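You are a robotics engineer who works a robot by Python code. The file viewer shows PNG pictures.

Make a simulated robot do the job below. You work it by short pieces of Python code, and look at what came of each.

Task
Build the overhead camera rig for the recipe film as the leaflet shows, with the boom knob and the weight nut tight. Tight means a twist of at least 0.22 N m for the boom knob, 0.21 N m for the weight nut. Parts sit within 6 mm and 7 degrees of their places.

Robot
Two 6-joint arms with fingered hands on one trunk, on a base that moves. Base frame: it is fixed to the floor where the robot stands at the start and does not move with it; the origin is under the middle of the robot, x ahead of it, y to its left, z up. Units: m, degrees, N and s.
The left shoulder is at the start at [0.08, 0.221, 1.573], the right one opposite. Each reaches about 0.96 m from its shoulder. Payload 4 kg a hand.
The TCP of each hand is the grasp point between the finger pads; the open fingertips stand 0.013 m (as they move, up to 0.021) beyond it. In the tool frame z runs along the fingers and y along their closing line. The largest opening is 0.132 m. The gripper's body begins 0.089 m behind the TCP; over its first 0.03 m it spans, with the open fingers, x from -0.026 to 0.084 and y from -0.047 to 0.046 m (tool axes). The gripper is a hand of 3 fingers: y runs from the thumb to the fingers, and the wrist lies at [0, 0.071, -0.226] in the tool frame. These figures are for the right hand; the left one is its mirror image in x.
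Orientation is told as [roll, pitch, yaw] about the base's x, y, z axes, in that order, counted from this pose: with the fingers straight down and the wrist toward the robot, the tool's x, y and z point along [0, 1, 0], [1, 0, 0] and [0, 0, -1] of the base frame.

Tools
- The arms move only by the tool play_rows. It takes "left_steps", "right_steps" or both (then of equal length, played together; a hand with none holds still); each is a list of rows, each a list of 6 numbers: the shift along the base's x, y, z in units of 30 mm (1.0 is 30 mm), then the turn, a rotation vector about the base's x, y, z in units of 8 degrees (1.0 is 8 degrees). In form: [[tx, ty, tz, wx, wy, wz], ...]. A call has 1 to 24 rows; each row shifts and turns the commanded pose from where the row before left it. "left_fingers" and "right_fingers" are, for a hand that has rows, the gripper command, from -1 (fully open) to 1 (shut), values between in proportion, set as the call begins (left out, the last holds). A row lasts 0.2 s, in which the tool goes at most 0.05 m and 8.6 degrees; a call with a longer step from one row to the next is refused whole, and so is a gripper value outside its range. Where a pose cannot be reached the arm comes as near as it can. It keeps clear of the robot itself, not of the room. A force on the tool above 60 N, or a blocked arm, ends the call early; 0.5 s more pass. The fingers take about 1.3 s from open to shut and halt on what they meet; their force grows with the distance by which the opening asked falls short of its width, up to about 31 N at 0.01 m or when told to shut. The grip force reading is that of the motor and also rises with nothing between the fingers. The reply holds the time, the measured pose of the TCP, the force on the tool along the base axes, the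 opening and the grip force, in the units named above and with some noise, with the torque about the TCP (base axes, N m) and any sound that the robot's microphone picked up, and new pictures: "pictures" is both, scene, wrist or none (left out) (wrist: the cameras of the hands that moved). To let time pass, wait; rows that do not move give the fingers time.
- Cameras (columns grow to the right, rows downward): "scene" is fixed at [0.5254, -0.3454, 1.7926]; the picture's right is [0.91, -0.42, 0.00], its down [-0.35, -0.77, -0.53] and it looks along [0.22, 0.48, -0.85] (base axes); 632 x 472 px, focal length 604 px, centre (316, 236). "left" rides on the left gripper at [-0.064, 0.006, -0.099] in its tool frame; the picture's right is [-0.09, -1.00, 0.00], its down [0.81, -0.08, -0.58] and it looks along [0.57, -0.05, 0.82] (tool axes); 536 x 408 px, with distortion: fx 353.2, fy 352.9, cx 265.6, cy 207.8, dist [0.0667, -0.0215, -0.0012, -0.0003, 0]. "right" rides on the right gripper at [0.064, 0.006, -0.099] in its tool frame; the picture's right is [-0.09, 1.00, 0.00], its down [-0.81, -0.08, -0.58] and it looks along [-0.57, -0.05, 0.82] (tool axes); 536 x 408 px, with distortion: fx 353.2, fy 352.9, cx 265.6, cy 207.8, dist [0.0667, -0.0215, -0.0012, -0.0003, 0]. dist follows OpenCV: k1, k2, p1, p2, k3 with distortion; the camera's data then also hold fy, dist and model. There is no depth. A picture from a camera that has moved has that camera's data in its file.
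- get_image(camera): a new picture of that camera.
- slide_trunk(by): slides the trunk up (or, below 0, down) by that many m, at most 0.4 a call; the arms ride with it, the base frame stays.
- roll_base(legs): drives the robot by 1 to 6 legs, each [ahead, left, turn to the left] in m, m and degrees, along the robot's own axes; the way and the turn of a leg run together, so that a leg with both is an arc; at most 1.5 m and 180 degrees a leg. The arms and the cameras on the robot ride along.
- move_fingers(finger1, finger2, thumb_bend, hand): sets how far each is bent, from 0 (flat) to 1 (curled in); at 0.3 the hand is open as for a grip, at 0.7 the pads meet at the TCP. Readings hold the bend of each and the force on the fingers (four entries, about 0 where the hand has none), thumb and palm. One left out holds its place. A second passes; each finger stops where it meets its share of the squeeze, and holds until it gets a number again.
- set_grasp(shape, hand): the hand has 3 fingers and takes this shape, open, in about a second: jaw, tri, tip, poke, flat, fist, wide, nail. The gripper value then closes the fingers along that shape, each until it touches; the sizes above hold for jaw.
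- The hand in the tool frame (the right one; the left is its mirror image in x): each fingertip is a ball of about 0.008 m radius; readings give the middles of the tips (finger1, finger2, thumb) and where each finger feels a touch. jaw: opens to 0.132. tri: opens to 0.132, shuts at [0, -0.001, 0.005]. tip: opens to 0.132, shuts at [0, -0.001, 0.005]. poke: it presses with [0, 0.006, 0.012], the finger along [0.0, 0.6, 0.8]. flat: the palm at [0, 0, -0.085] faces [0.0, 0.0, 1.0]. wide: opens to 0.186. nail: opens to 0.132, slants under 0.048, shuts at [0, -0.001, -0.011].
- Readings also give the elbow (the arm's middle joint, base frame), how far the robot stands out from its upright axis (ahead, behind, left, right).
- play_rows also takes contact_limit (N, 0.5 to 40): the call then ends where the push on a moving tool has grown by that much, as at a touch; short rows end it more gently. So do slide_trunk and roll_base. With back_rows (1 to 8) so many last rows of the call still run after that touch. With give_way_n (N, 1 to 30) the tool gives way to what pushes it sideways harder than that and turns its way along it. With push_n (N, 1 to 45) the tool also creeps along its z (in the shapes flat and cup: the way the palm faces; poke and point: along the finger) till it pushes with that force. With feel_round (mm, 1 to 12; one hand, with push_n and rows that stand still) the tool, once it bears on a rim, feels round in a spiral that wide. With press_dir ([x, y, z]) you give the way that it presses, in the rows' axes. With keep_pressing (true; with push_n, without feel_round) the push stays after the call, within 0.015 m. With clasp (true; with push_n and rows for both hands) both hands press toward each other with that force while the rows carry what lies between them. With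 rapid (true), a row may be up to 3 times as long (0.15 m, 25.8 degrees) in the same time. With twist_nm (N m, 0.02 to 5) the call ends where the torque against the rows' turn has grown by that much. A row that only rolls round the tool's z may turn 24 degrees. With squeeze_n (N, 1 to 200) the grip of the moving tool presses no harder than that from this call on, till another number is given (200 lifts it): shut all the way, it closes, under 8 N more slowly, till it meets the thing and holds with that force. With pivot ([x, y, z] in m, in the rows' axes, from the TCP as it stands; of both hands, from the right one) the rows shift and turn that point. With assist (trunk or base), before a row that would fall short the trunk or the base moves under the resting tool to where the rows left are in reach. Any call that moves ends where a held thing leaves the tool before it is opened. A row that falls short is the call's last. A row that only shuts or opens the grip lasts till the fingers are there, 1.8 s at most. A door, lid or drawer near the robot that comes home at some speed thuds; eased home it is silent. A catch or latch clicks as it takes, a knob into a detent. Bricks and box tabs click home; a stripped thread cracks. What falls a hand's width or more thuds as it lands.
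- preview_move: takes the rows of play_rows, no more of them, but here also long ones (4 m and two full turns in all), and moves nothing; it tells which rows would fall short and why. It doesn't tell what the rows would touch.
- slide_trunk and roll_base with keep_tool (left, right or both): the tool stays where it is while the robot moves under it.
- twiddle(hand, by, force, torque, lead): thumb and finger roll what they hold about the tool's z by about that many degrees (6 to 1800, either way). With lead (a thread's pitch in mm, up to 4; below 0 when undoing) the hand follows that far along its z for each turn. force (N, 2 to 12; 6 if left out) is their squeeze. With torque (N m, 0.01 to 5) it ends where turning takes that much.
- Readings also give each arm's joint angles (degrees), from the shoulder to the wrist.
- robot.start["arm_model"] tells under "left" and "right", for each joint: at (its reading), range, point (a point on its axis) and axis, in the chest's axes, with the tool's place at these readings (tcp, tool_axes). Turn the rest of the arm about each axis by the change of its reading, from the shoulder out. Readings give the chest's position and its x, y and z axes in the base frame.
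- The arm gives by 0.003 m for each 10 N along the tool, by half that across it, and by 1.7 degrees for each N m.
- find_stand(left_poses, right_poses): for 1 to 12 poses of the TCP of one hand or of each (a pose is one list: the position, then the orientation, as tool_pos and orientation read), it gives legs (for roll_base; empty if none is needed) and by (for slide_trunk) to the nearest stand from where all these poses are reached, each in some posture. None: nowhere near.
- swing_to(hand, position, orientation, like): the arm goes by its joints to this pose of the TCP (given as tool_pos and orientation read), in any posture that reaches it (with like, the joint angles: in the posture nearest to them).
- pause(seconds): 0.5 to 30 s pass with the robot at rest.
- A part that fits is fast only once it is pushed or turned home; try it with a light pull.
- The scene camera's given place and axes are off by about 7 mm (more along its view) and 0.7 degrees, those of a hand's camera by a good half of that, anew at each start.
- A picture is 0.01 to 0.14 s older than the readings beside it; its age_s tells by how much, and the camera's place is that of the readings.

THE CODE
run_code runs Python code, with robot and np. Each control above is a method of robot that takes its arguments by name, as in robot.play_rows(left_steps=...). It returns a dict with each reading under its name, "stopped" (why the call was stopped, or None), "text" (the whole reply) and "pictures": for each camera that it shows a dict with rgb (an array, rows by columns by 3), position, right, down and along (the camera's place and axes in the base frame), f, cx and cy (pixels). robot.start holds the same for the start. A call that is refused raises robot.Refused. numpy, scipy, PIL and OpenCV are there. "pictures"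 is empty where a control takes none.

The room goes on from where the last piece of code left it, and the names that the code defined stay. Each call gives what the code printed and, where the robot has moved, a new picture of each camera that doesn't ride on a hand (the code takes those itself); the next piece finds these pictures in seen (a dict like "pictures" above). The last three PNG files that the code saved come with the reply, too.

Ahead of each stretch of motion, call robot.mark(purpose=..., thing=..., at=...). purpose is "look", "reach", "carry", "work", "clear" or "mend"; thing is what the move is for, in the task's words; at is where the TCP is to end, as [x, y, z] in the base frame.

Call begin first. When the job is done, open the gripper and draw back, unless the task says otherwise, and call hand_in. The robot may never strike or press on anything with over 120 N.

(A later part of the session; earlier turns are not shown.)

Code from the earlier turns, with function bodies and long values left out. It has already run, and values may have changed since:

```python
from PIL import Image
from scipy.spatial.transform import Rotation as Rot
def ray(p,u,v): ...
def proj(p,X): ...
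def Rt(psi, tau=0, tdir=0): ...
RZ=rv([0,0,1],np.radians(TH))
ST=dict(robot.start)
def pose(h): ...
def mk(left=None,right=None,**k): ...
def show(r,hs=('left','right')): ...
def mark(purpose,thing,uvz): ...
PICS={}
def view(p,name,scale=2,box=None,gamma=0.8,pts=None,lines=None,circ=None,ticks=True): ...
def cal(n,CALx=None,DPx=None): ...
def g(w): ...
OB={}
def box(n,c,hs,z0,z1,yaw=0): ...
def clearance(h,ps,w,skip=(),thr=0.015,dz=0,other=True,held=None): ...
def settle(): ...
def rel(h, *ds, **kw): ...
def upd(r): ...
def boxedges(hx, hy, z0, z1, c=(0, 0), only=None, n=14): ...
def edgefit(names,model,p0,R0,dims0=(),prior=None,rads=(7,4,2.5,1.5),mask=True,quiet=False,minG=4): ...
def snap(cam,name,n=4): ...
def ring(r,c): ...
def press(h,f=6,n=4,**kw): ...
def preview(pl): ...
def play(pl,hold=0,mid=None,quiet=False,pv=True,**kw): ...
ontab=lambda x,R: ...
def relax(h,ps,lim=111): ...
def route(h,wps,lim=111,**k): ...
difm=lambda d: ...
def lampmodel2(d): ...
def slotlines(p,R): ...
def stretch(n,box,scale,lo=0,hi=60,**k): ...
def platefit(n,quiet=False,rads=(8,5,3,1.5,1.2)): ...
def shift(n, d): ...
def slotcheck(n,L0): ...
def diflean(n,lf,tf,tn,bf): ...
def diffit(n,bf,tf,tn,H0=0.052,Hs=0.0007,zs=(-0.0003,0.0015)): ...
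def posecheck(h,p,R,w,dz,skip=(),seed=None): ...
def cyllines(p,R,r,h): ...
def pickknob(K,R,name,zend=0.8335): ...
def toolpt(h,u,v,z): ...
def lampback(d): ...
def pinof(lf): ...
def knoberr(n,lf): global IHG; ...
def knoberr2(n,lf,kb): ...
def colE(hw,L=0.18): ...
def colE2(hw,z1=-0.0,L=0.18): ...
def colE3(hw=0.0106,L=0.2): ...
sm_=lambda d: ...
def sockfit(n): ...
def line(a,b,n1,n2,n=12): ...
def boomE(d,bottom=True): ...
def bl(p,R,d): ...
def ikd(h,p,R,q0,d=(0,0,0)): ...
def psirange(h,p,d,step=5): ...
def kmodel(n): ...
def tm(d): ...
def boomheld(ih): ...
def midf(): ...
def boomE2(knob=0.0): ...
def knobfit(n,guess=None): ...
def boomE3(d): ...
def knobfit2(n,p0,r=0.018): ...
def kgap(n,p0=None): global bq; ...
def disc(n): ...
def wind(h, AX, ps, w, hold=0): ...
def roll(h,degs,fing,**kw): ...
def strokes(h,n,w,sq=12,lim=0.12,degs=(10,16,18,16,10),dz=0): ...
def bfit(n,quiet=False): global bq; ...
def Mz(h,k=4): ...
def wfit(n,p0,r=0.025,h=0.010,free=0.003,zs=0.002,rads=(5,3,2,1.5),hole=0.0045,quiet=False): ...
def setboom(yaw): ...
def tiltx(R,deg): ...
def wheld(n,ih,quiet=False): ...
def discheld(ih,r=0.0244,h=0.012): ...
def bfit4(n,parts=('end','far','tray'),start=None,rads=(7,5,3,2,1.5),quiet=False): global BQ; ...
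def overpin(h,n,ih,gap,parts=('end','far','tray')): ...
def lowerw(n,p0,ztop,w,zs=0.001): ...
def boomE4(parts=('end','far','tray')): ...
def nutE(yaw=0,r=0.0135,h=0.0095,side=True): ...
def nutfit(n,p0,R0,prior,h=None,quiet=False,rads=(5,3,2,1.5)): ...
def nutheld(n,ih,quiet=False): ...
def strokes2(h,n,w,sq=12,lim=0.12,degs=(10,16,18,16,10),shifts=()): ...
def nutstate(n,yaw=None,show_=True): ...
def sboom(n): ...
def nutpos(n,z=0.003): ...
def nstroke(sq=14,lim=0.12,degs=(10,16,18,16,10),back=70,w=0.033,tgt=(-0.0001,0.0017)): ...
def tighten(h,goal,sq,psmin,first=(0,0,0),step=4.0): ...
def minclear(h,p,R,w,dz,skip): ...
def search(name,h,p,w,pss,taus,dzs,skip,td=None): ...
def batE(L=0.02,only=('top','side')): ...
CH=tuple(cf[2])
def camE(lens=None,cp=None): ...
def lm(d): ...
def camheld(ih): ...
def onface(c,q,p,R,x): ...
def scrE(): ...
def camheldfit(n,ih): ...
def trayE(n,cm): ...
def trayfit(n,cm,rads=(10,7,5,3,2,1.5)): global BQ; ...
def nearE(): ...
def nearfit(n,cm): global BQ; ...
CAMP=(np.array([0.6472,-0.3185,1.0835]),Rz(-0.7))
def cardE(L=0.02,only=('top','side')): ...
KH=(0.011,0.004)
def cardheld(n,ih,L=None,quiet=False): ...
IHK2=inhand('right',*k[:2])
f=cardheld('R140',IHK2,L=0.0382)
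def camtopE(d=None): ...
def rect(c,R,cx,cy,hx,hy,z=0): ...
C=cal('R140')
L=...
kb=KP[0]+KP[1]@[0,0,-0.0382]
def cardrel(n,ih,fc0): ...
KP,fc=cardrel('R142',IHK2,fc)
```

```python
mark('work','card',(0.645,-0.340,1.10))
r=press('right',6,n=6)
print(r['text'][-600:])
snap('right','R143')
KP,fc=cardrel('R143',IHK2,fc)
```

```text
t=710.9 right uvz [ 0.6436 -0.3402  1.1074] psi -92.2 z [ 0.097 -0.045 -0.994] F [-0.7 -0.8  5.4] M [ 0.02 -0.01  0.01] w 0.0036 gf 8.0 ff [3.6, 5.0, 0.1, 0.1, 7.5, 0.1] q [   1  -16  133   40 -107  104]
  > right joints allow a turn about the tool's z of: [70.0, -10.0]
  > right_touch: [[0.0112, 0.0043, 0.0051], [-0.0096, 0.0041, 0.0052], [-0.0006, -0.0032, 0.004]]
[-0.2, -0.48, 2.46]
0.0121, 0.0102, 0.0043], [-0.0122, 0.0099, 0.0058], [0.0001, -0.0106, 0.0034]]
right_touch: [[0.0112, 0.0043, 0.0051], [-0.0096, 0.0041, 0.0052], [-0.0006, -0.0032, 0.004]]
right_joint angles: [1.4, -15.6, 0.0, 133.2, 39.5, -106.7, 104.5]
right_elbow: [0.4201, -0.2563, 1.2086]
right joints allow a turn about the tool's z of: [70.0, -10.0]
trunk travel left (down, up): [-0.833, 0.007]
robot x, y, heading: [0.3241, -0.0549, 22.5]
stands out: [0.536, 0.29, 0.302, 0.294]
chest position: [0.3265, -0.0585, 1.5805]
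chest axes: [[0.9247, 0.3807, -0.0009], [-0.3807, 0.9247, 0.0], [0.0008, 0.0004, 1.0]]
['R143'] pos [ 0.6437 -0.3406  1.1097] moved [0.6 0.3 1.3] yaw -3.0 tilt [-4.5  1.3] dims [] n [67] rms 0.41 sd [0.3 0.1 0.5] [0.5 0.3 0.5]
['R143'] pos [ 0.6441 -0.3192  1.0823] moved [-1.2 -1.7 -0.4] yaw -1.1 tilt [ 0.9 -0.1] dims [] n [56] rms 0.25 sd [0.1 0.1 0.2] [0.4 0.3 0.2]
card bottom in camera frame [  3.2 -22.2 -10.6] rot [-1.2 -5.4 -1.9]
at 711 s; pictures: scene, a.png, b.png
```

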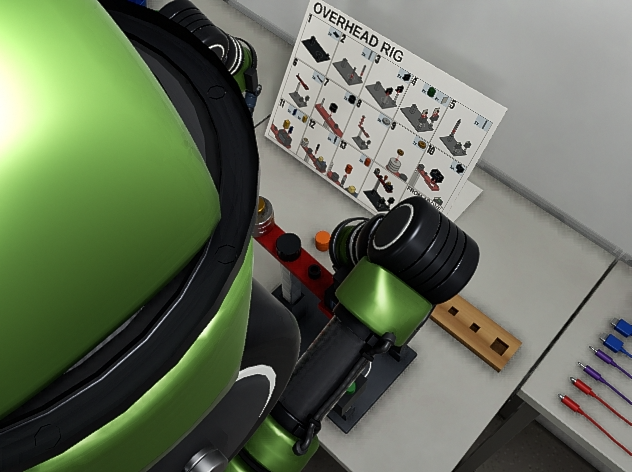

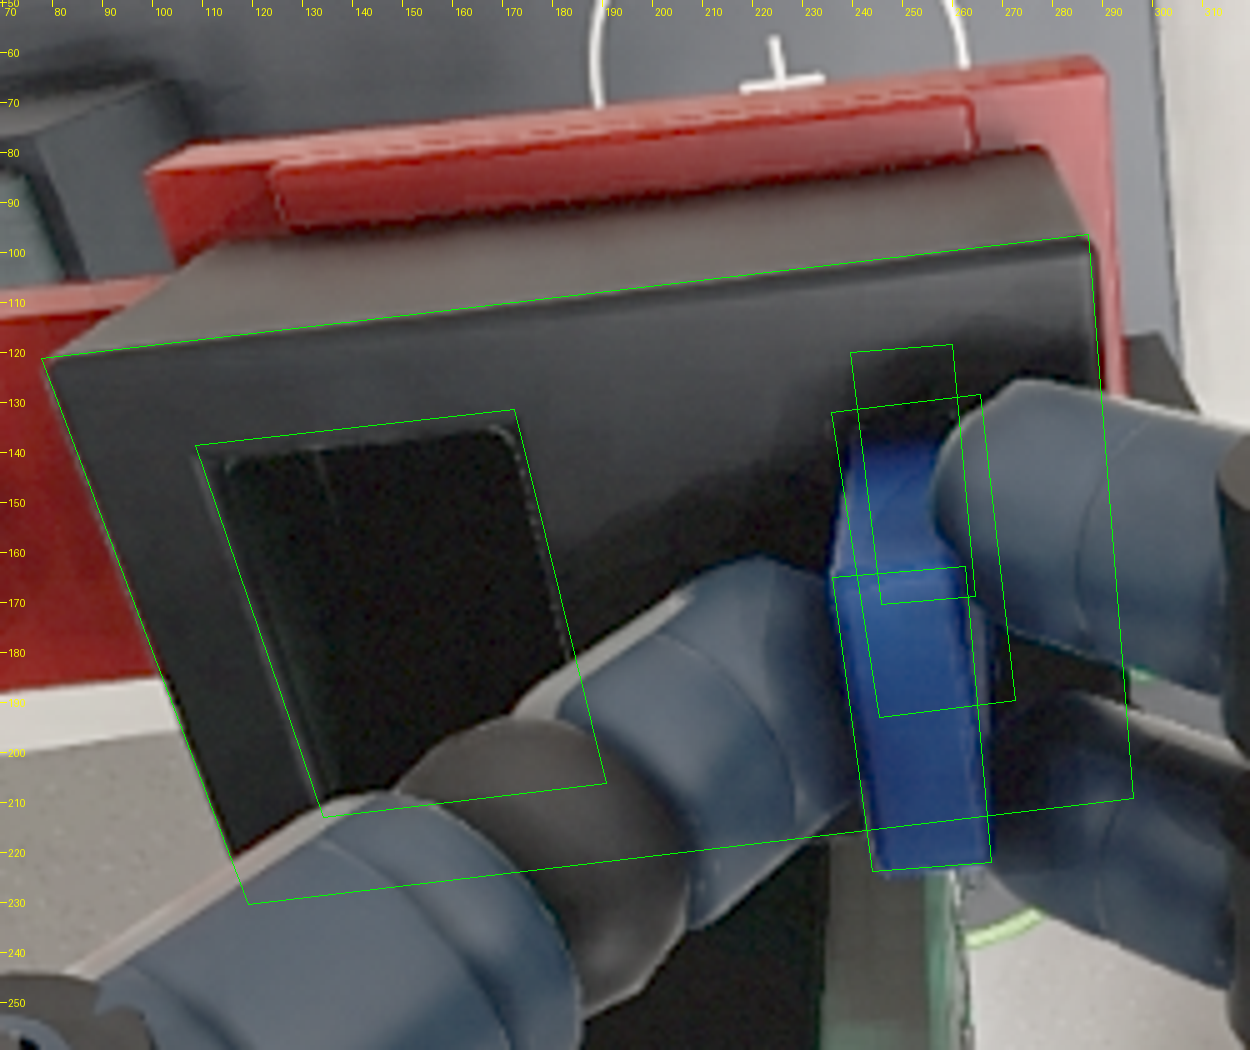

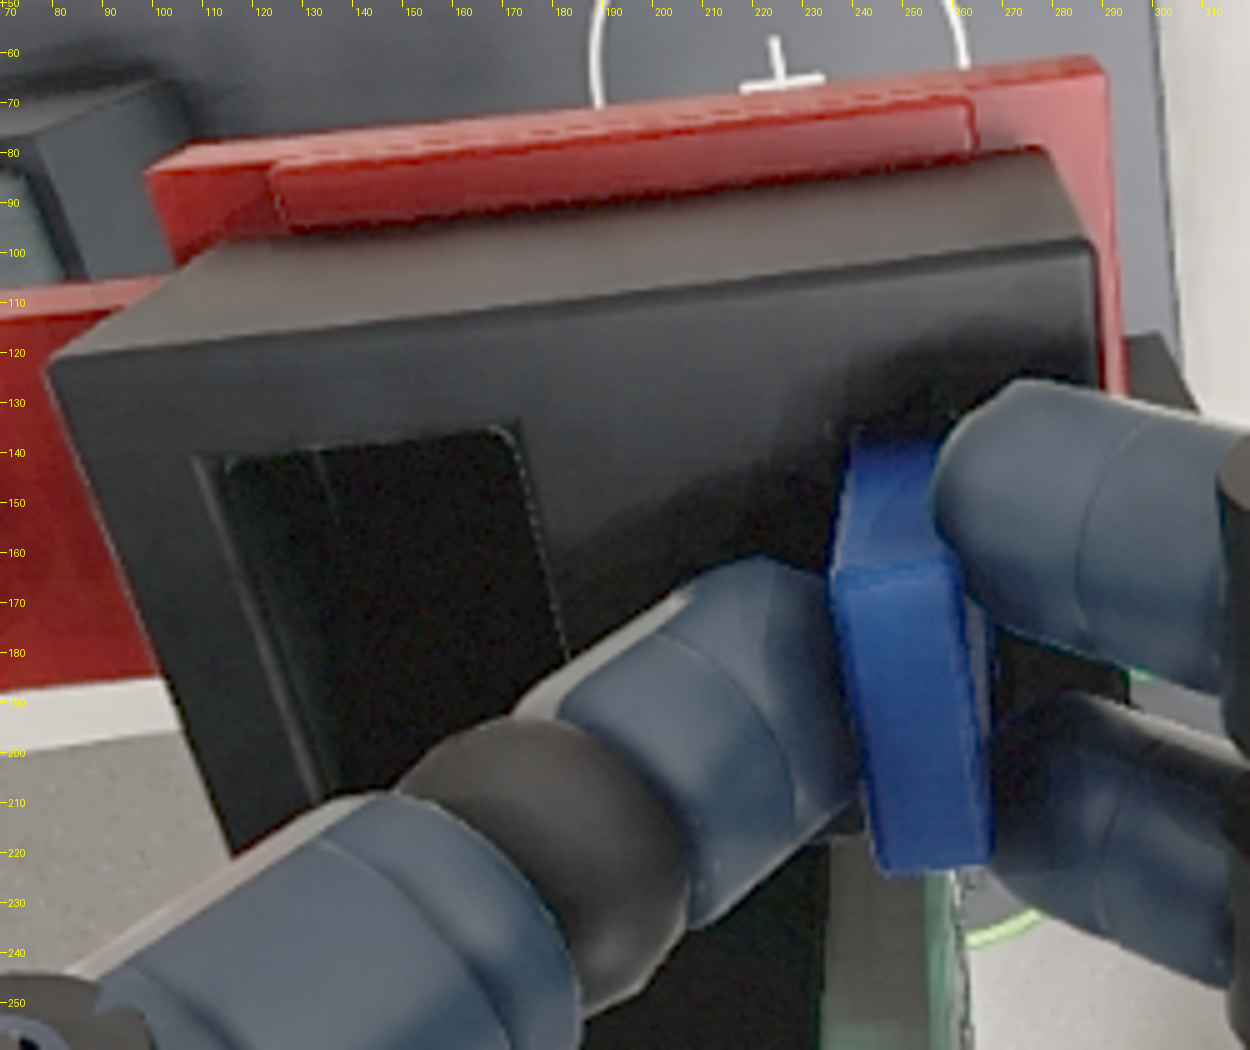

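```python
snap('left','L127',8); snap('right','R144',16)
view(PICS['L127'],'a.png',6,box=(360,0,536,230),gamma=0.8)
a=PICS['R144']['rgb'][110:240,90:300]; a=np.clip(a/30,0,1)**0.8*255
Image.fromarray(a.astype(np.uint8)).resize((210*6,130*6),Image.BICUBIC).save('b.png')
```

```text
at 711 s; pictures: a.png, b.png
```

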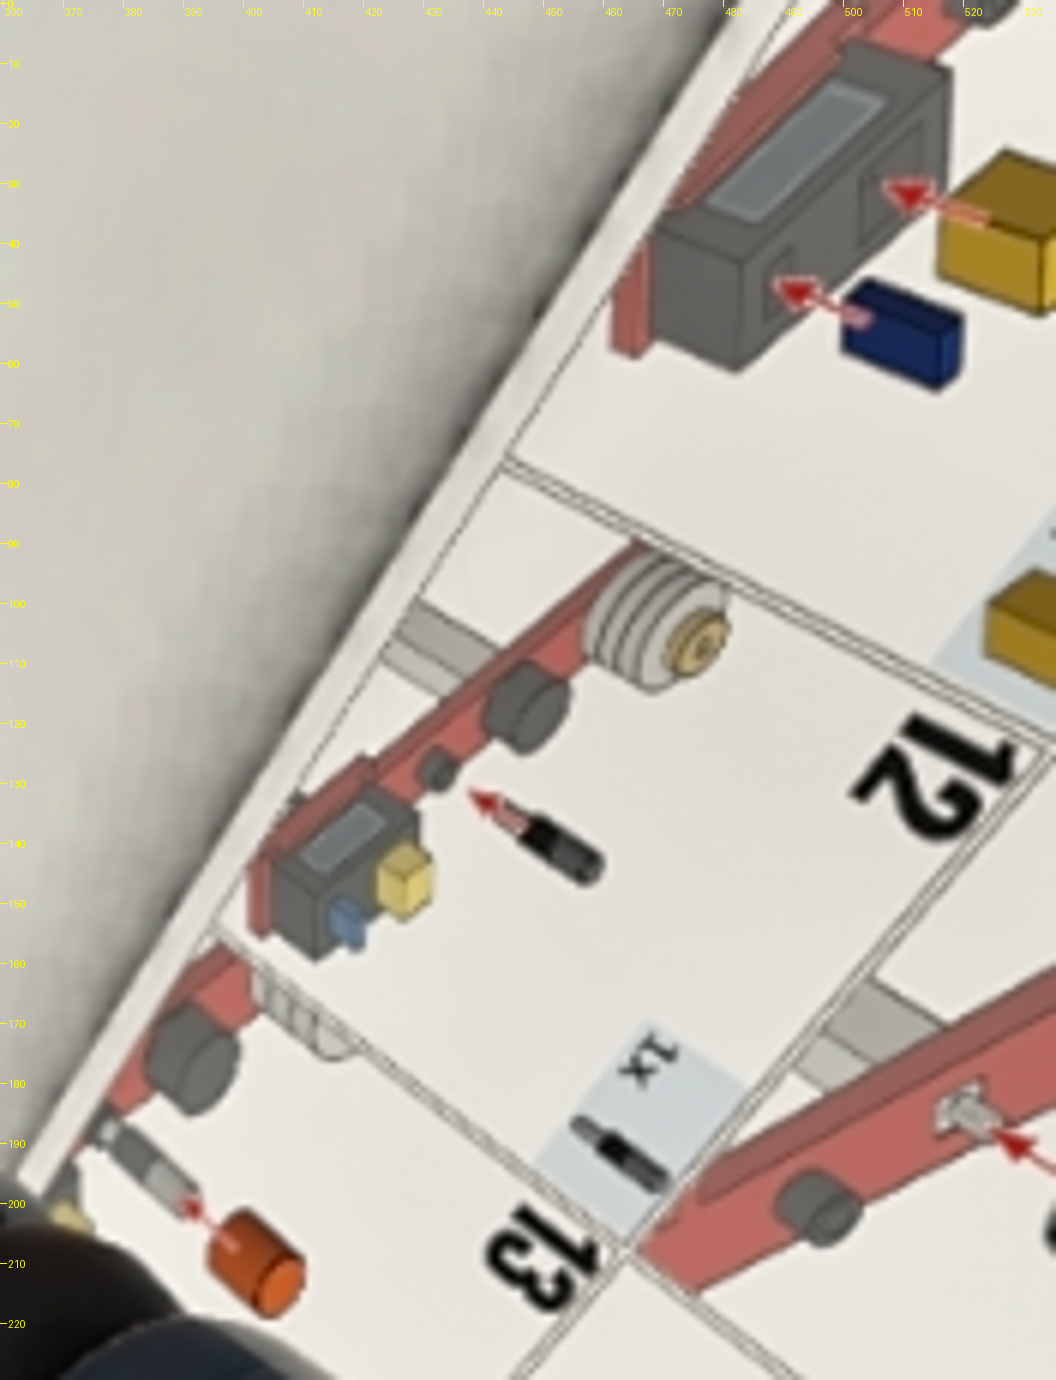

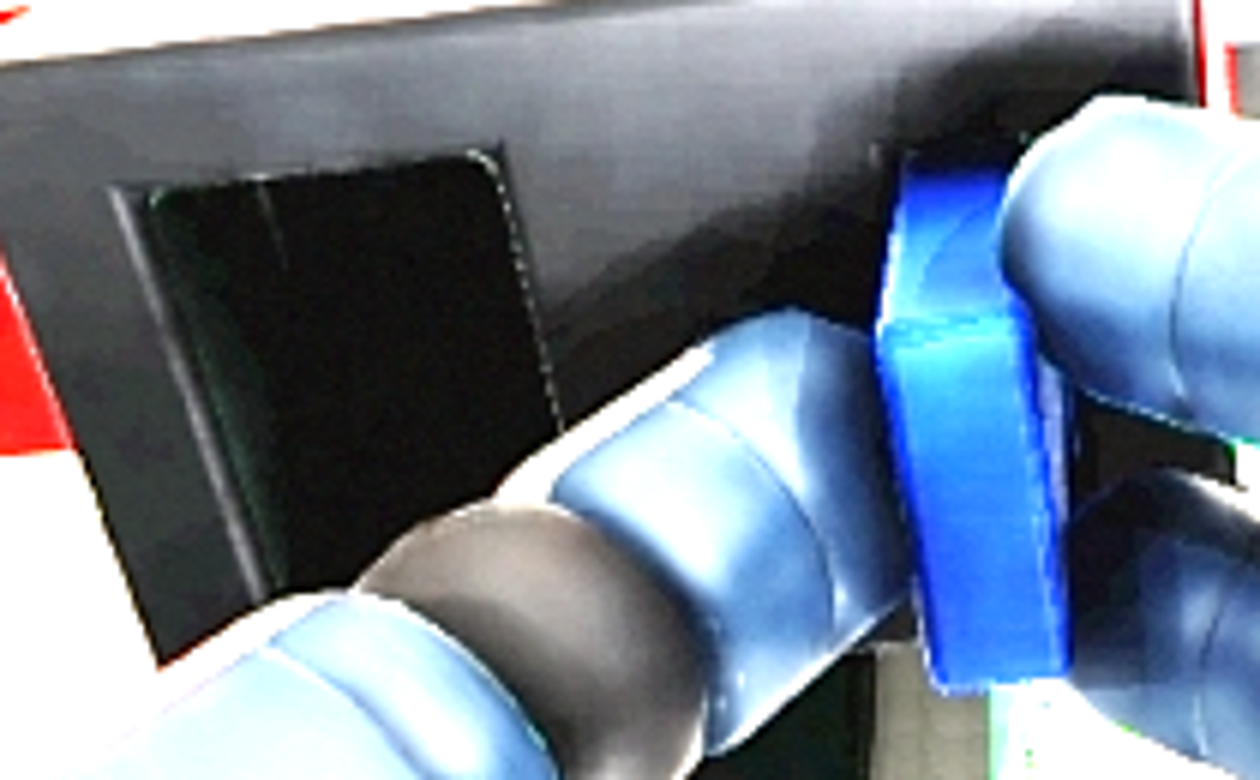

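```python
C=cal('R144')
for pxy in ((133.3,140),(137.3,154)):
    o,d=ray(C,*pxy); ol=fc[1].T@(o-fc[0]); dl=fc[1].T@d
    for yw in (0.0265,0.027,0.0275):
        t=(yw-ol[1])/dl[1]; print(pxy,yw,((ol+t*dl)*1000).round(1))
for pxy in ((114,144),(110,141.5),(173,137),(182,180)):
    o,d=ray(C,*pxy); ol=fc[1].T@(o-fc[0]); dl=fc[1].T@d
    for z in (0,-0.0015): t=(z-ol[2])/dl[2]; print(pxy,((ol+t*dl)*1000).round(1))
print([k for k in PICS if k[0]=='L'][-40:])
```

```text
(133.3, 140) 0.0265 [  9.3  26.5 -17.3]
(133.3, 140) 0.027 [  9.   27.  -18.6]
(133.3, 140) 0.0275 [  8.6  27.5 -20. ]
(137.3, 154) 0.0265 [  3.4  26.5 -16.9]
(137.3, 154) 0.027 [  3.   27.  -18.2]
(137.3, 154) 0.0275 [  2.5  27.5 -19.6]
(114, 144) [13.3 27.4  0. ]
(114, 144) [12.9 28.  -1.5]
(110, 141.5) [14.4 28.5  0. ]
(110, 141.5) [14.  29.1 -1.5]
(173, 137) [13.4  5.9  0. ]
(173, 137) [13.   6.2 -1.5]
(182, 180) [-3.7  6.5  0. ]
(182, 180) [-4.3  6.9 -1.5]
['L79', 'L80', 'L81', 'L86', 'L87', 'L88', 'L89', 'L90', 'L91', 'L92', 'L93', 'L94', 'L95', 'L96', 'L97', 'L98', 'L101', 'L102', 'L103', 'L104', 'L105', 'L106', 'L107', 'L108', 'L109', 'L110', 'L111', 'L112', 'L113', 'L116', 'L118', 'L119', 'L120', 'L121', 'L122', 'L123', 'L124', 'L125', 'L126', 'L127']
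at 711 s; pictures: none, as the robot has not moved
```

```python
r=press('right',9,n=8)
snap('right','R145')
fc=edgefit(['R145'],camtopE,fc[0],fc[1],prior=lambda x,R:[x[3]/0.02,x[4]/0.02,(x[2]-1.082)/0.002],rads=(8,5,3,2,1.5))
t,S=PICS['R145']['tcp']; print('tcp in camera frame',(fc[1].T@(t-fc[0])*1000).round(1))
view(PICS['R145'],'b.png',5,box=(70,50,320,260),gamma=0.45)
```

```text
t=712.7 right uvz [ 0.643  -0.3396  1.105 ] psi -92.3 z [ 0.098 -0.045 -0.994] F [-0.4 -1.9  7.7] M [ 0.01 -0.    0.  ] w 0.0037 gf 7.9 ff [4.2, 5.4, 0.0, 0.0, 8.0, 0.1] q [   1  -16  133   39 -106  104]
  > right joints allow a turn about the tool's z of: [70.0, -10.0]
  > right_touch: [[0.012, 0.0041, 0.0057], [-0.0096, 0.0038, 0.0048], [-0.0003, -0.0047, 0.0036]]
[0.14, -1.34, 6.65]
['R145'] pos [ 0.6436 -0.3188  1.0818] moved [-0.6  0.4 -0.5] yaw -1.2 tilt [ 1.1 -0.1] dims [] n [56] rms 0.22 sd [0.1 0.1 0.2] [0.4 0.3 0.2]
tcp in camera frame [ -0.6 -20.8  23.3]
at 713 s; pictures: scene, b.png
```

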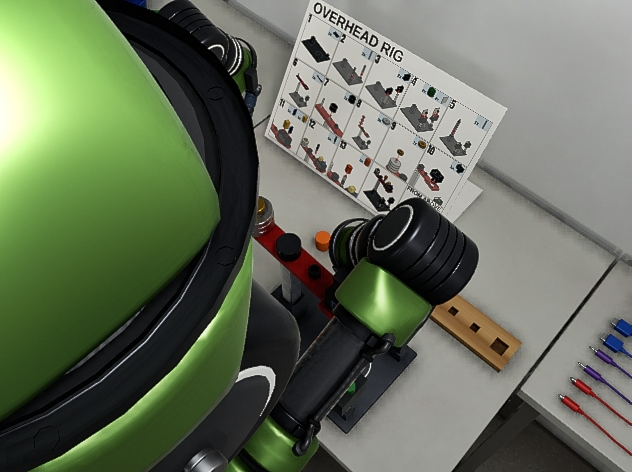

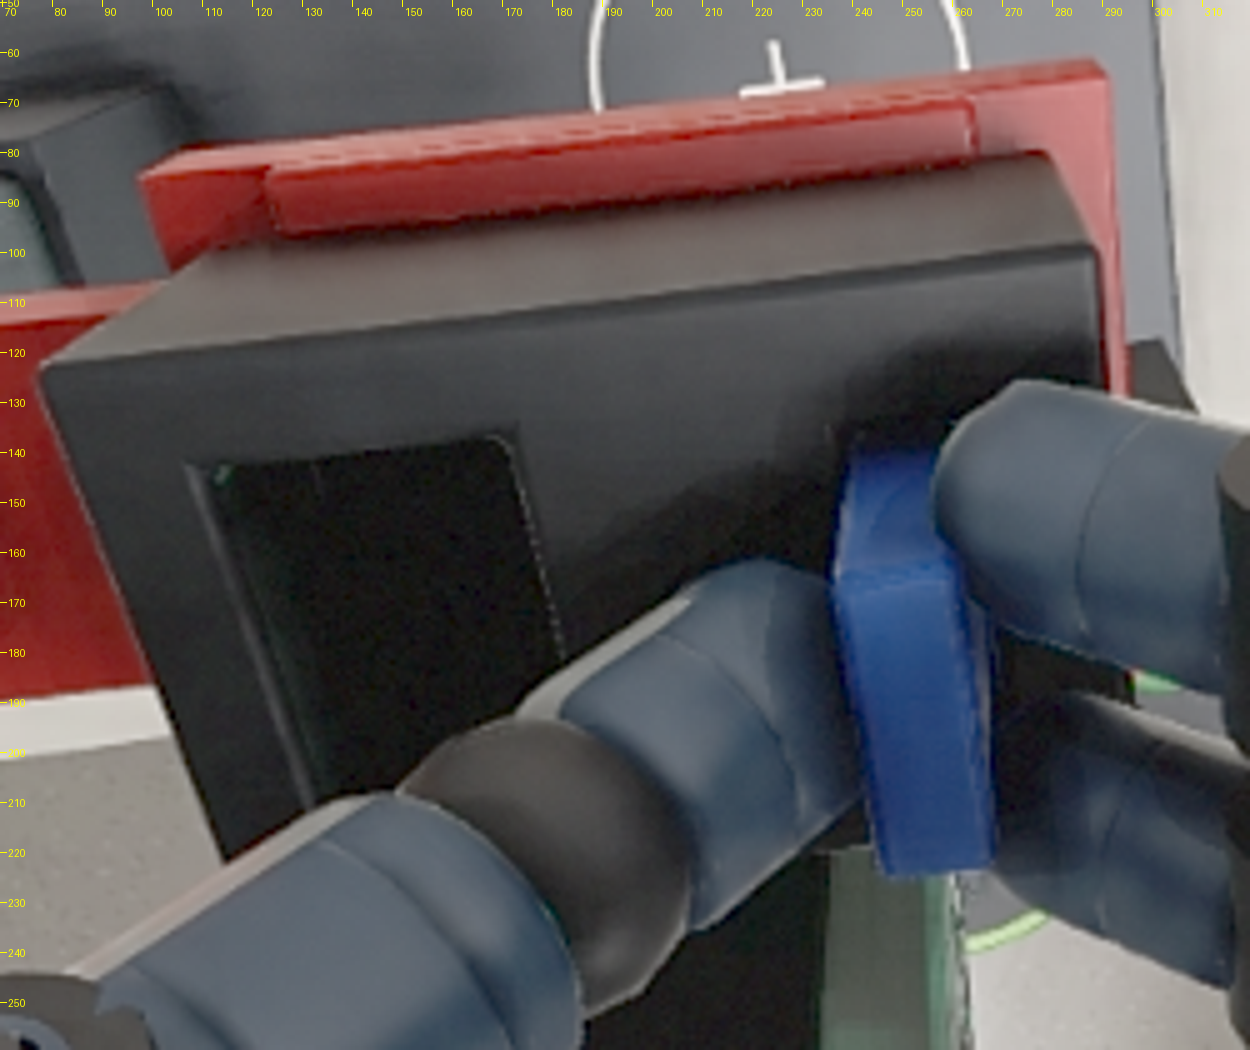

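```python
rows=[list(RZ@np.array([0.0003,-0.0007,0])/0.03)+[0,0,0]]+[[0]*6]*9
r=upd(robot.play_rows(right_steps=[[float(x) for x in q] for q in rows],push_n=10,press_dir=[0,0,-1],squeeze_n=12)); show(r,['right']); print(ST.get('right_mean force'))
snap('right','R146')
fc=edgefit(['R146'],camtopE,fc[0],fc[1],prior=lambda x,R:[x[3]/0.02,x[4]/0.02,(x[2]-1.082)/0.002],rads=(8,5,3,2,1.5))
t,S=PICS['R146']['tcp']; print('tcp in camera frame',(fc[1].T@(t-fc[0])*1000).round(1))
view(PICS['R146'],'b.png',5,box=(70,50,320,260),gamma=0.45)
```

```text
t=714.9 right uvz [ 0.6439 -0.3406  1.1008] psi -92.3 z [ 0.097 -0.045 -0.994] F [-0.6 -0.4  6.1] M [-0.01  0.02  0.01] w 0.0069 gf 11.6 ff [6.2, 7.3, 0.0, 0.0, 12.2, 0.1] q [   2  -16  132   39 -106  104]
  > right joints allow a turn about the tool's z of: [70.0, -10.0]
  > right_touch: [[0.0103, 0.0038, 0.004], [-0.0112, 0.0038, 0.0049], [-0.0002, -0.0032, 0.0028]]
[-0.15, -1.65, 7.76]
['R146'] pos [ 0.6445 -0.3189  1.0814] moved [ 0.9 -0.1 -0.4] yaw -1.2 tilt [ 1.2 -0.2] dims [] n [56] rms 0.21 sd [0.1 0.1 0.2] [0.4 0.3 0.2]
tcp in camera frame [ -0.5 -21.7  19.5]
at 715 s; pictures: scene, b.png
```

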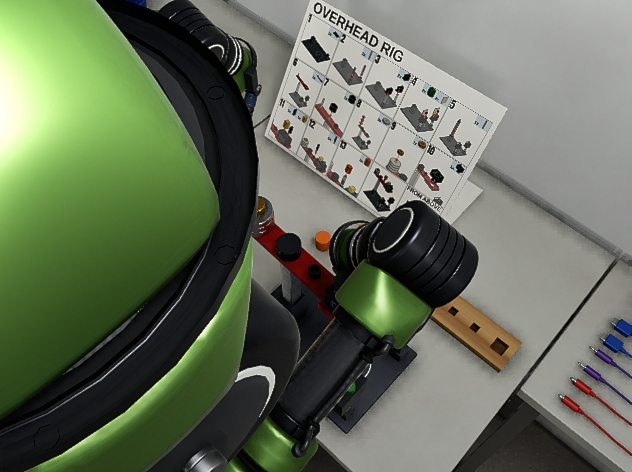

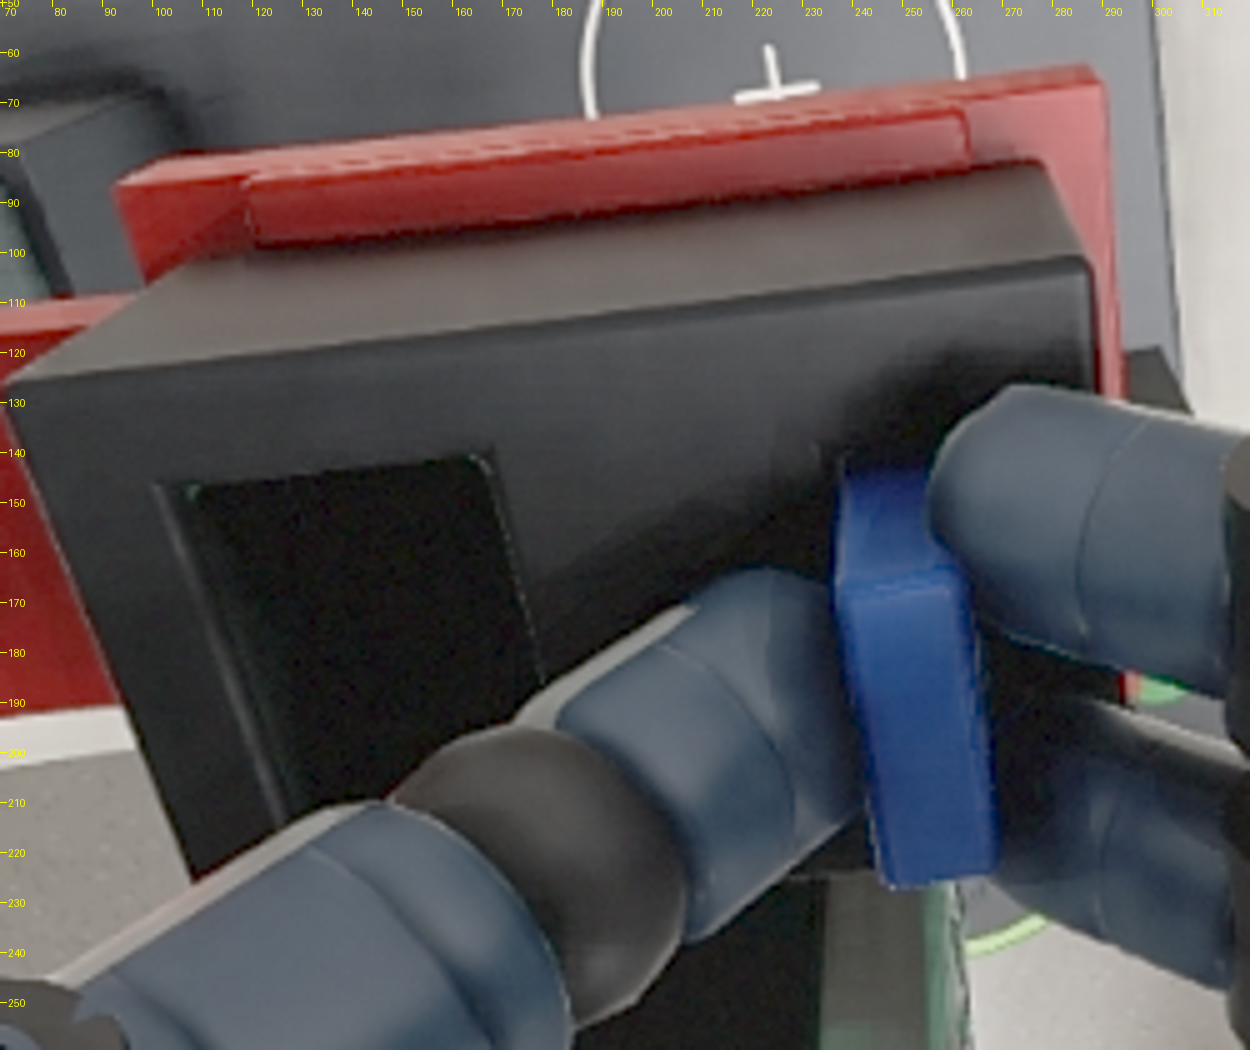

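```python
r=press('right',12,n=7)
snap('right','R147')
fc=edgefit(['R147'],camtopE,fc[0],fc[1],prior=lambda x,R:[x[3]/0.02,x[4]/0.02,(x[2]-1.082)/0.002],rads=(8,5,3,2,1.5))
t,S=PICS['R147']['tcp']; print('tcp in camera frame',(fc[1].T@(t-fc[0])*1000).round(1))
view(PICS['R147'],'b.png',5,box=(60,50,320,260),gamma=0.45)
print([l for l in r['text'].split('\n') if 'sound' in l.lower() or 'click' in l.lower()])
```

```text
t=716.7 right uvz [ 0.6432 -0.3421  1.0979] psi -92.3 z [ 0.099 -0.046 -0.994] F [-1.5 -0.7 10.5] M [-0.07  0.05  0.02] w 0.007 gf 11.9 ff [6.3, 10.6, 0.0, 0.0, 12.5, 0.0] q [   2  -16  132   39 -106  103]
  > right joints allow a turn about the tool's z of: [70.0, -10.0]
  > heard: snap
  > right_touch: [[0.0112, 0.0038, 0.004], [-0.012, 0.0059, 0.0078], [-0.0016, -0.0041, 0.0029]]
[0.08, -1.95, 8.91]
['R147'] pos [ 0.6439 -0.3204  1.081 ] moved [-0.6 -1.5 -0.4] yaw -1.1 tilt [ 1.1 -0.3] dims [] n [57] rms 0.20 sd [0.1 0.1 0.2] [0.4 0.3 0.1]
tcp in camera frame [ -0.5 -21.6  16.9]
[]
at 717 s; pictures: scene, b.png
```

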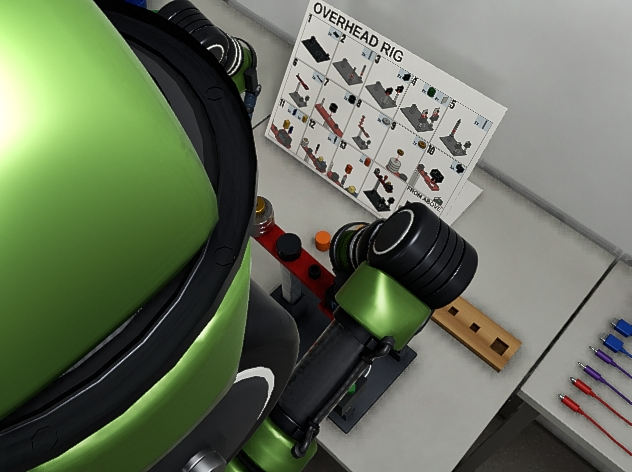

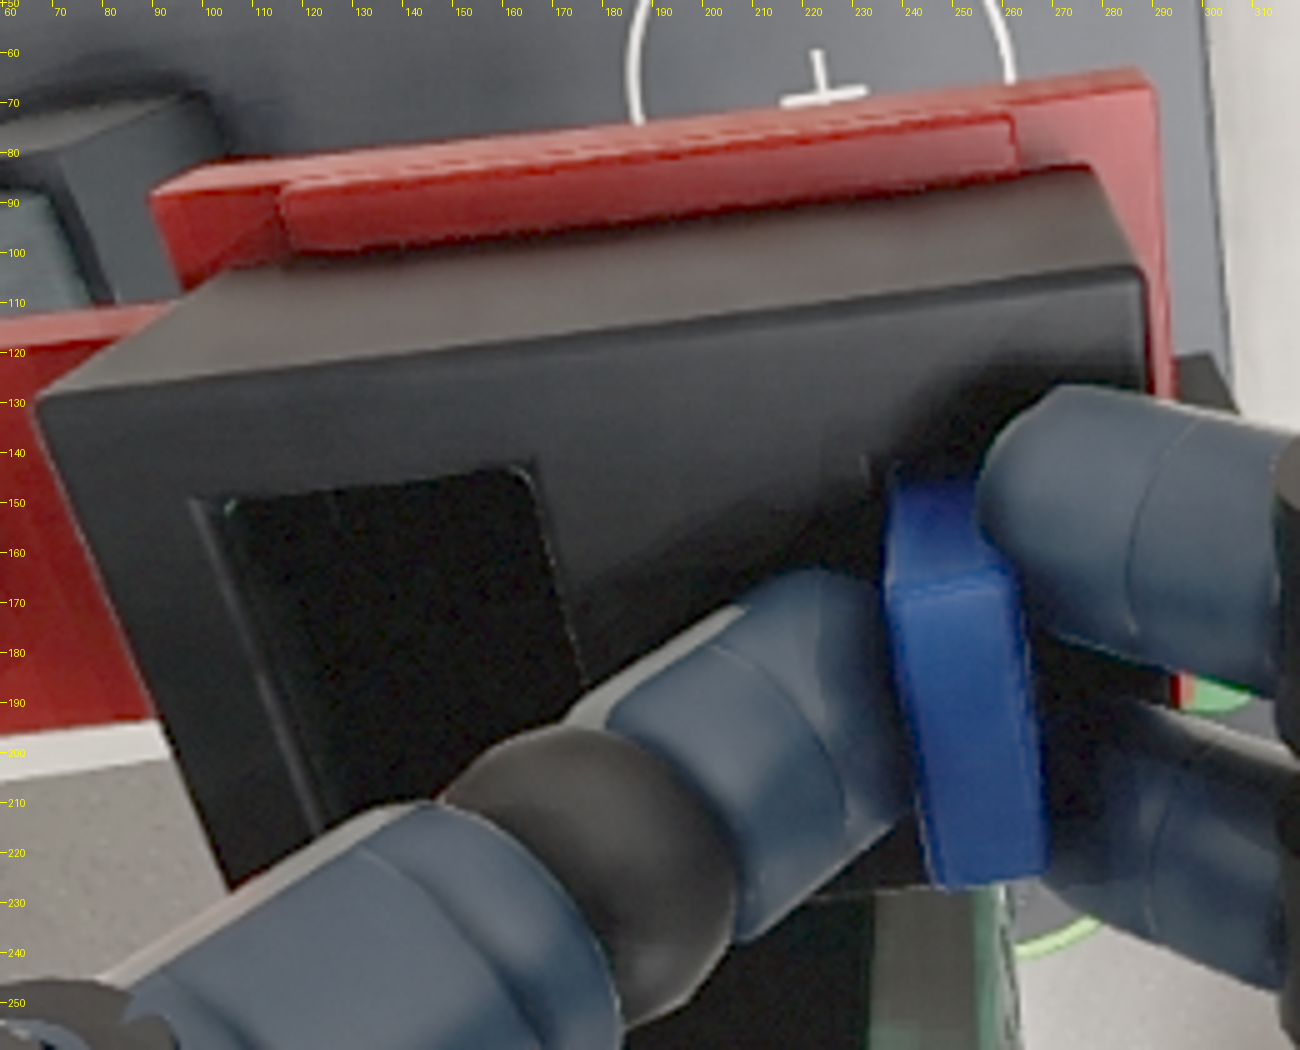

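```python
print(OB['camP'],OB['mic'],OB['cap'],OB['bhold'])
box('card',(0.646,-0.341),(0.012,0.005),1.08,1.103)
box('bat',(0.646,-0.301),(0.015,0.011),1.08,1.104)
MIC=np.array([0.839,-0.3445,0.892])
search('mic pick','right',MIC+[0,0,-0.004],0.03,[-135,-120,-105,-90,-75,-60,-45,-30,0],[(0,0),(6,0),(6,180),(12,180)],[0],skip=('mic','rack'))
```

```text
(array([ 0.6472, -0.3185,  1.0635]), array([0.0227, 0.037 , 0.0205]), array([[ 0.9999,  0.0122,  0.    ],
       [-0.0122,  0.9999,  0.    ],
       [ 0.    ,  0.    ,  1.    ]])) (array([ 0.839 , -0.3445,  0.8573]), array([0.0065, 0.0065, 0.0348]), array([[1., 0., 0.],
       [0., 1., 0.],
       [0., 0., 1.]])) (array([ 0.79 , -0.128,  0.837]), array([0.014, 0.014, 0.013]), array([[1., 0., 0.],
       [0., 1., 0.],
       [0., 0., 1.]])) (array([ 0.6474, -0.242 ,  1.0488]), array([0.0085, 0.0085, 0.0088]), array([[1., 0., 0.],
       [0., 1., 0.],
       [0., 0., 1.]]))
-- mic pick right
-135 0 0 0 (21, [0, 10, 69, 34, -53, 121], {})
-135 6 0 0 (12, [0, 6, 72, 37, -48, 116], {})
-135 6 180 0 (25, [0, 14, 64, 32, -58, 124], {})
-135 12 180 0 (25, [0, 19, 58, 31, -61, 127], {})
-120 0 0 0 (25, [1, 13, 65, 39, -62, 105], {})
-120 6 0 0 (24, [2, 9, 69, 42, -58, 101], {})
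-120 6 180 0 (25, [1, 17, 60, 38, -66, 108], {})
-120 12 180 0 (25, [1, 22, 52, 37, -69, 111], {})
-105 0 0 0 (25, [2, 16, 61, 41, -71, 91], {})
-105 6 0 0 (25, [2, 12, 66, 43, -68, 88], {})
-105 6 180 0 (25, [2, 20, 54, 40, -74, 94], {})
-105 12 180 0 (25, [2, 26, 45, 40, -76, 96], {})
-90 0 0 0 (25, [2, 19, 55, 41, -80, 79], {})
-90 6 0 0 (25, [3, 15, 62, 41, -77, 76], {})
-90 6 180 0 (25, [2, 25, 47, 40, -82, 81], {})
-90 12 180 0 (25, [2, 32, 34, 40, -82, 81], {})
-75 0 0 0 (25, [2, 23, 49, 38, -87, 66], {})
-75 6 0 0 (25, [2, 18, 57, 38, -85, 64], {})
-75 6 180 0 (25, [2, 30, 38, 38, -88, 67], {})
-60 0 0 0 (25, [1, 28, 43, 33, -93, 54], {})
-60 6 0 0 (25, [1, 22, 53, 34, -91, 53], {})
-60 6 180 0 (25, [1, 37, 25, 33, -91, 53], {})
-45 0 0 0 (25, [0, 32, 35, 27, -97, 41], {})
-45 6 0 0 (25, [0, 25, 48, 27, -96, 41], {})
-30 0 0 0 (25, [-1, 37, 26, 20, -98, 28], {})
-30 6 0 0 (25, [-2, 27, 44, 20, -100, 29], {})
0 6 0 0 (25, [-5, 31, 38, 3, -103, 6], {})
at 717 s; pictures: none, as the robot has not moved
```

```python
HOLD=np.array([0.6470,-0.242,1.0565])
for z in (1.135,1.105):
    search('mic place %.3f'%z,'right',np.array([0.647,-0.242,z]),0.03,[-135,-120,-105,-90],[(0,0),(3,0),(6,0)],[0],skip=('mic',))
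# mic from the earlier pictures
for n in ('R139',):
    C=cal(n); view(PICS[n],'a.png',6,box=(420,90,536,200),gamma=0.6,pts=proj(C,[MIC,[MIC[0],MIC[1],0.8365]]))
```

```text
-- mic place 1.135 right
-135 0 0 0 (25, [-23, -13, 136, 13, -85, 162], {})
-135 3 0 0 (25, [-25, -15, 137, 12, -82, 162], {})
-135 6 0 0 (25, [-26, -17, 138, 10, -78, 161], {})
-120 0 0 0 (25, [-20, -11, 135, 24, -90, 148], {})
-120 3 0 0 (25, [-21, -13, 136, 23, -87, 147], {})
-120 6 0 0 (25, [-22, -15, 137, 21, -84, 145], {})
-105 0 0 0 (25, [-18, -9, 133, 33, -98, 135], {})
-105 3 0 0 (25, [-18, -11, 134, 32, -95, 133], {})
-105 6 0 0 (25, [-19, -13, 135, 30, -92, 132], {})
-90 0 0 0 (25, [-16, -7, 130, 40, -106, 124], {})
-90 3 0 0 (25, [-17, -8, 132, 38, -104, 122], {})
-90 6 0 0 (25, [-17, -10, 133, 37, -101, 120], {})
-- mic place 1.105 right
-135 0 0 0 (7, [-23, -15, 132, 14, -80, 161], {'bat': (7, 'finger')})
-135 3 0 0 (7, [-25, -17, 133, 12, -76, 161], {'bat': (7, 'finger')})
-135 6 0 0 (6, [-26, -19, 134, 11, -72, 160], {'bat': (6, 'finger')})
-120 0 0 0 (4, [-20, -13, 131, 24, -85, 146], {'bat': (4, 'finger')})
-120 3 0 0 (4, [-21, -15, 132, 23, -82, 144], {'bat': (4, 'finger')})
-120 6 0 0 (4, [-22, -17, 133, 22, -78, 143], {'bat': (4, 'finger')})
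-105 0 0 0 (4, [-18, -11, 129, 33, -93, 132], {'bat': (4, 'finger')})
-105 3 0 0 (4, [-18, -13, 130, 32, -90, 130], {'bat': (4, 'finger')})
-105 6 0 0 (4, [-19, -15, 132, 30, -87, 129], {'bat': (4, 'finger')})
-90 0 0 0 (5, [-16, -9, 127, 39, -102, 120], {'bat': (5, 'finger')})
-90 3 0 0 (5, [-17, -10, 128, 38, -99, 118], {'bat': (5, 'finger')})
-90 6 0 0 (4, [-17, -12, 130, 36, -96, 117], {'bat': (4, 'finger')})
at 717 s; pictures: a.png
```

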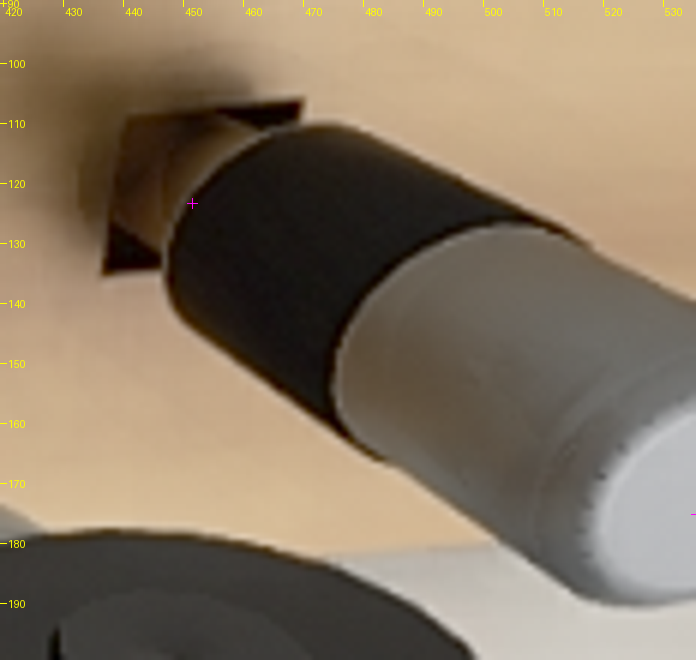

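```python
t,S=pose('right'); RM=Rt(-97,0,0)
wps=[(t+[0,0,0.004],None,0.003),(t+[0.002,0,0.038],None,0.02),(np.array([0.72,-0.343,1.125]),Rt(-94,4,0)),(np.array([0.81,-0.3445,1.02]),RM),(MIC+[0,0,0.06],RM),(MIC+[0,0,0.022],RM,0.02)]
pl=mk(right=wps)
clearance('right',pl['right'],0.034,thr=0.025)
for q,S_ in pl['right']: print(q.round(3),end=' ')
print()
mark('reach','microphone',MIC+[0,0,0.022])
r=play(pl,right_fingers=g(0.034),hold=1)
settle(); snap('right','R148'); view(PICS['R148'],'a.png',2,gamma=0.7)
```

```text
right 14 rows; short: [] qmin [   1  -15   65   39 -111   88] qmax [  3  16 134  43 -80 109] | near: {'mic': (16, 13, 'finger'), 'camP': (1, 0, 'finger'), 'card': (10, 1, 'finger'), 'bat': (-12, 0, 'finger')}
[ 0.643 -0.342  1.099] [ 0.643 -0.342  1.105] [ 0.645 -0.342  1.119] [ 0.657 -0.342  1.13 ] [ 0.688 -0.343  1.129] [ 0.722 -0.343  1.116] [ 0.75  -0.343  1.09 ] [ 0.775 -0.344  1.061] [ 0.799 -0.344  1.031] [ 0.819 -0.344  0.998] [ 0.833 -0.344  0.965] [ 0.838 -0.344  0.939] [ 0.839 -0.344  0.922] [ 0.839 -0.344  0.914] 
t=720.1 right uvz [ 0.8393 -0.3429  0.9105] psi -96.8 z [-0.004  0.003 -1.   ] F [-0.6  0.8 -0.4] M [ 0.01 -0.01  0.03] w 0.0327 gf 0.1 ff [0.0, 0.0, 0.1, 0.1, 0.1, 0.0] q [  2  16  65  41 -80  88]
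  > right joints allow a turn about the tool's z of: [70.0, -270.0]
at 721 s; pictures: scene, a.png
```

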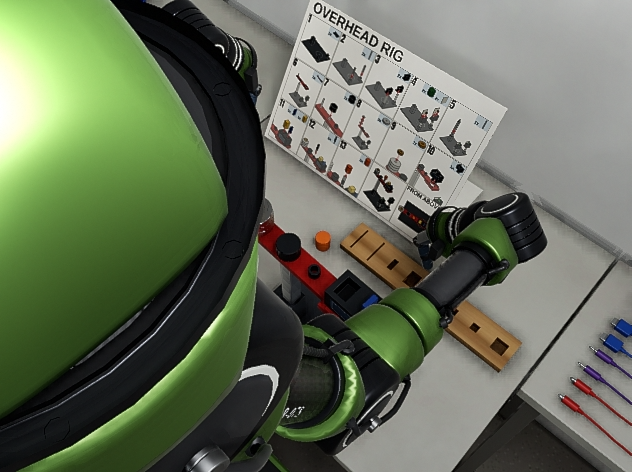

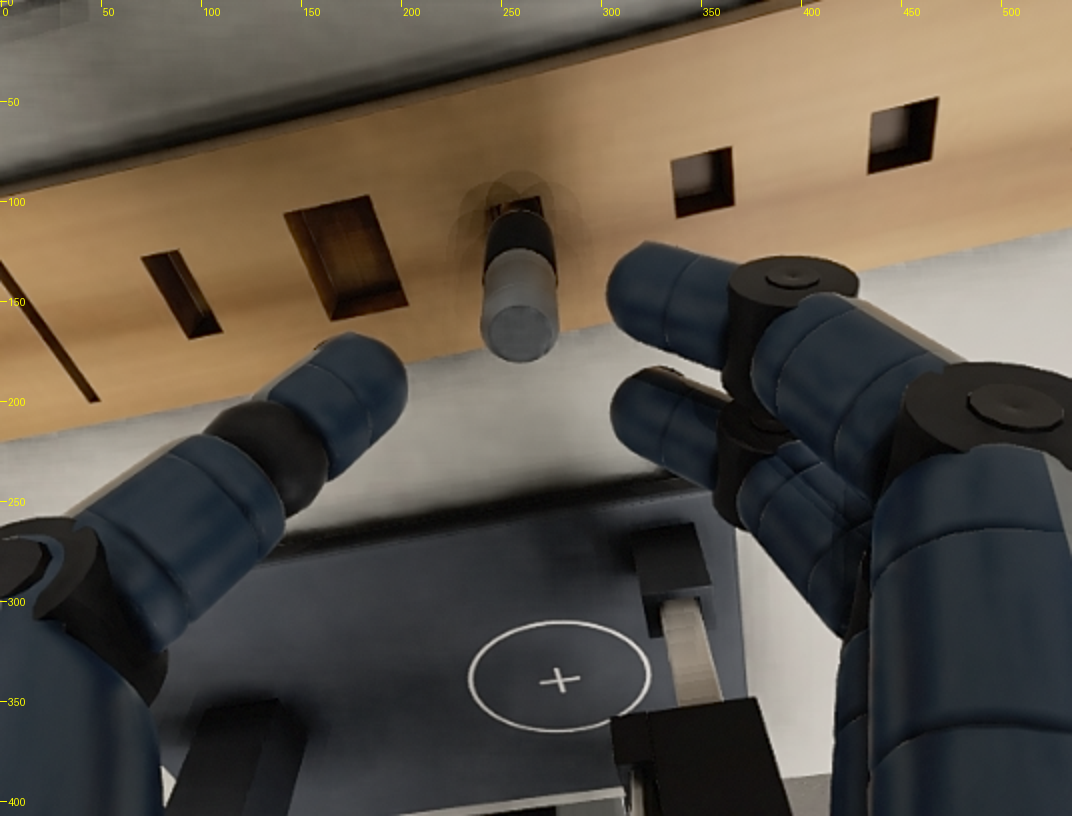

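```python
view(PICS['R148'],'a.png',9,box=(215,80,305,195),gamma=0.6)
```

```text
at 721 s; pictures: a.png
```

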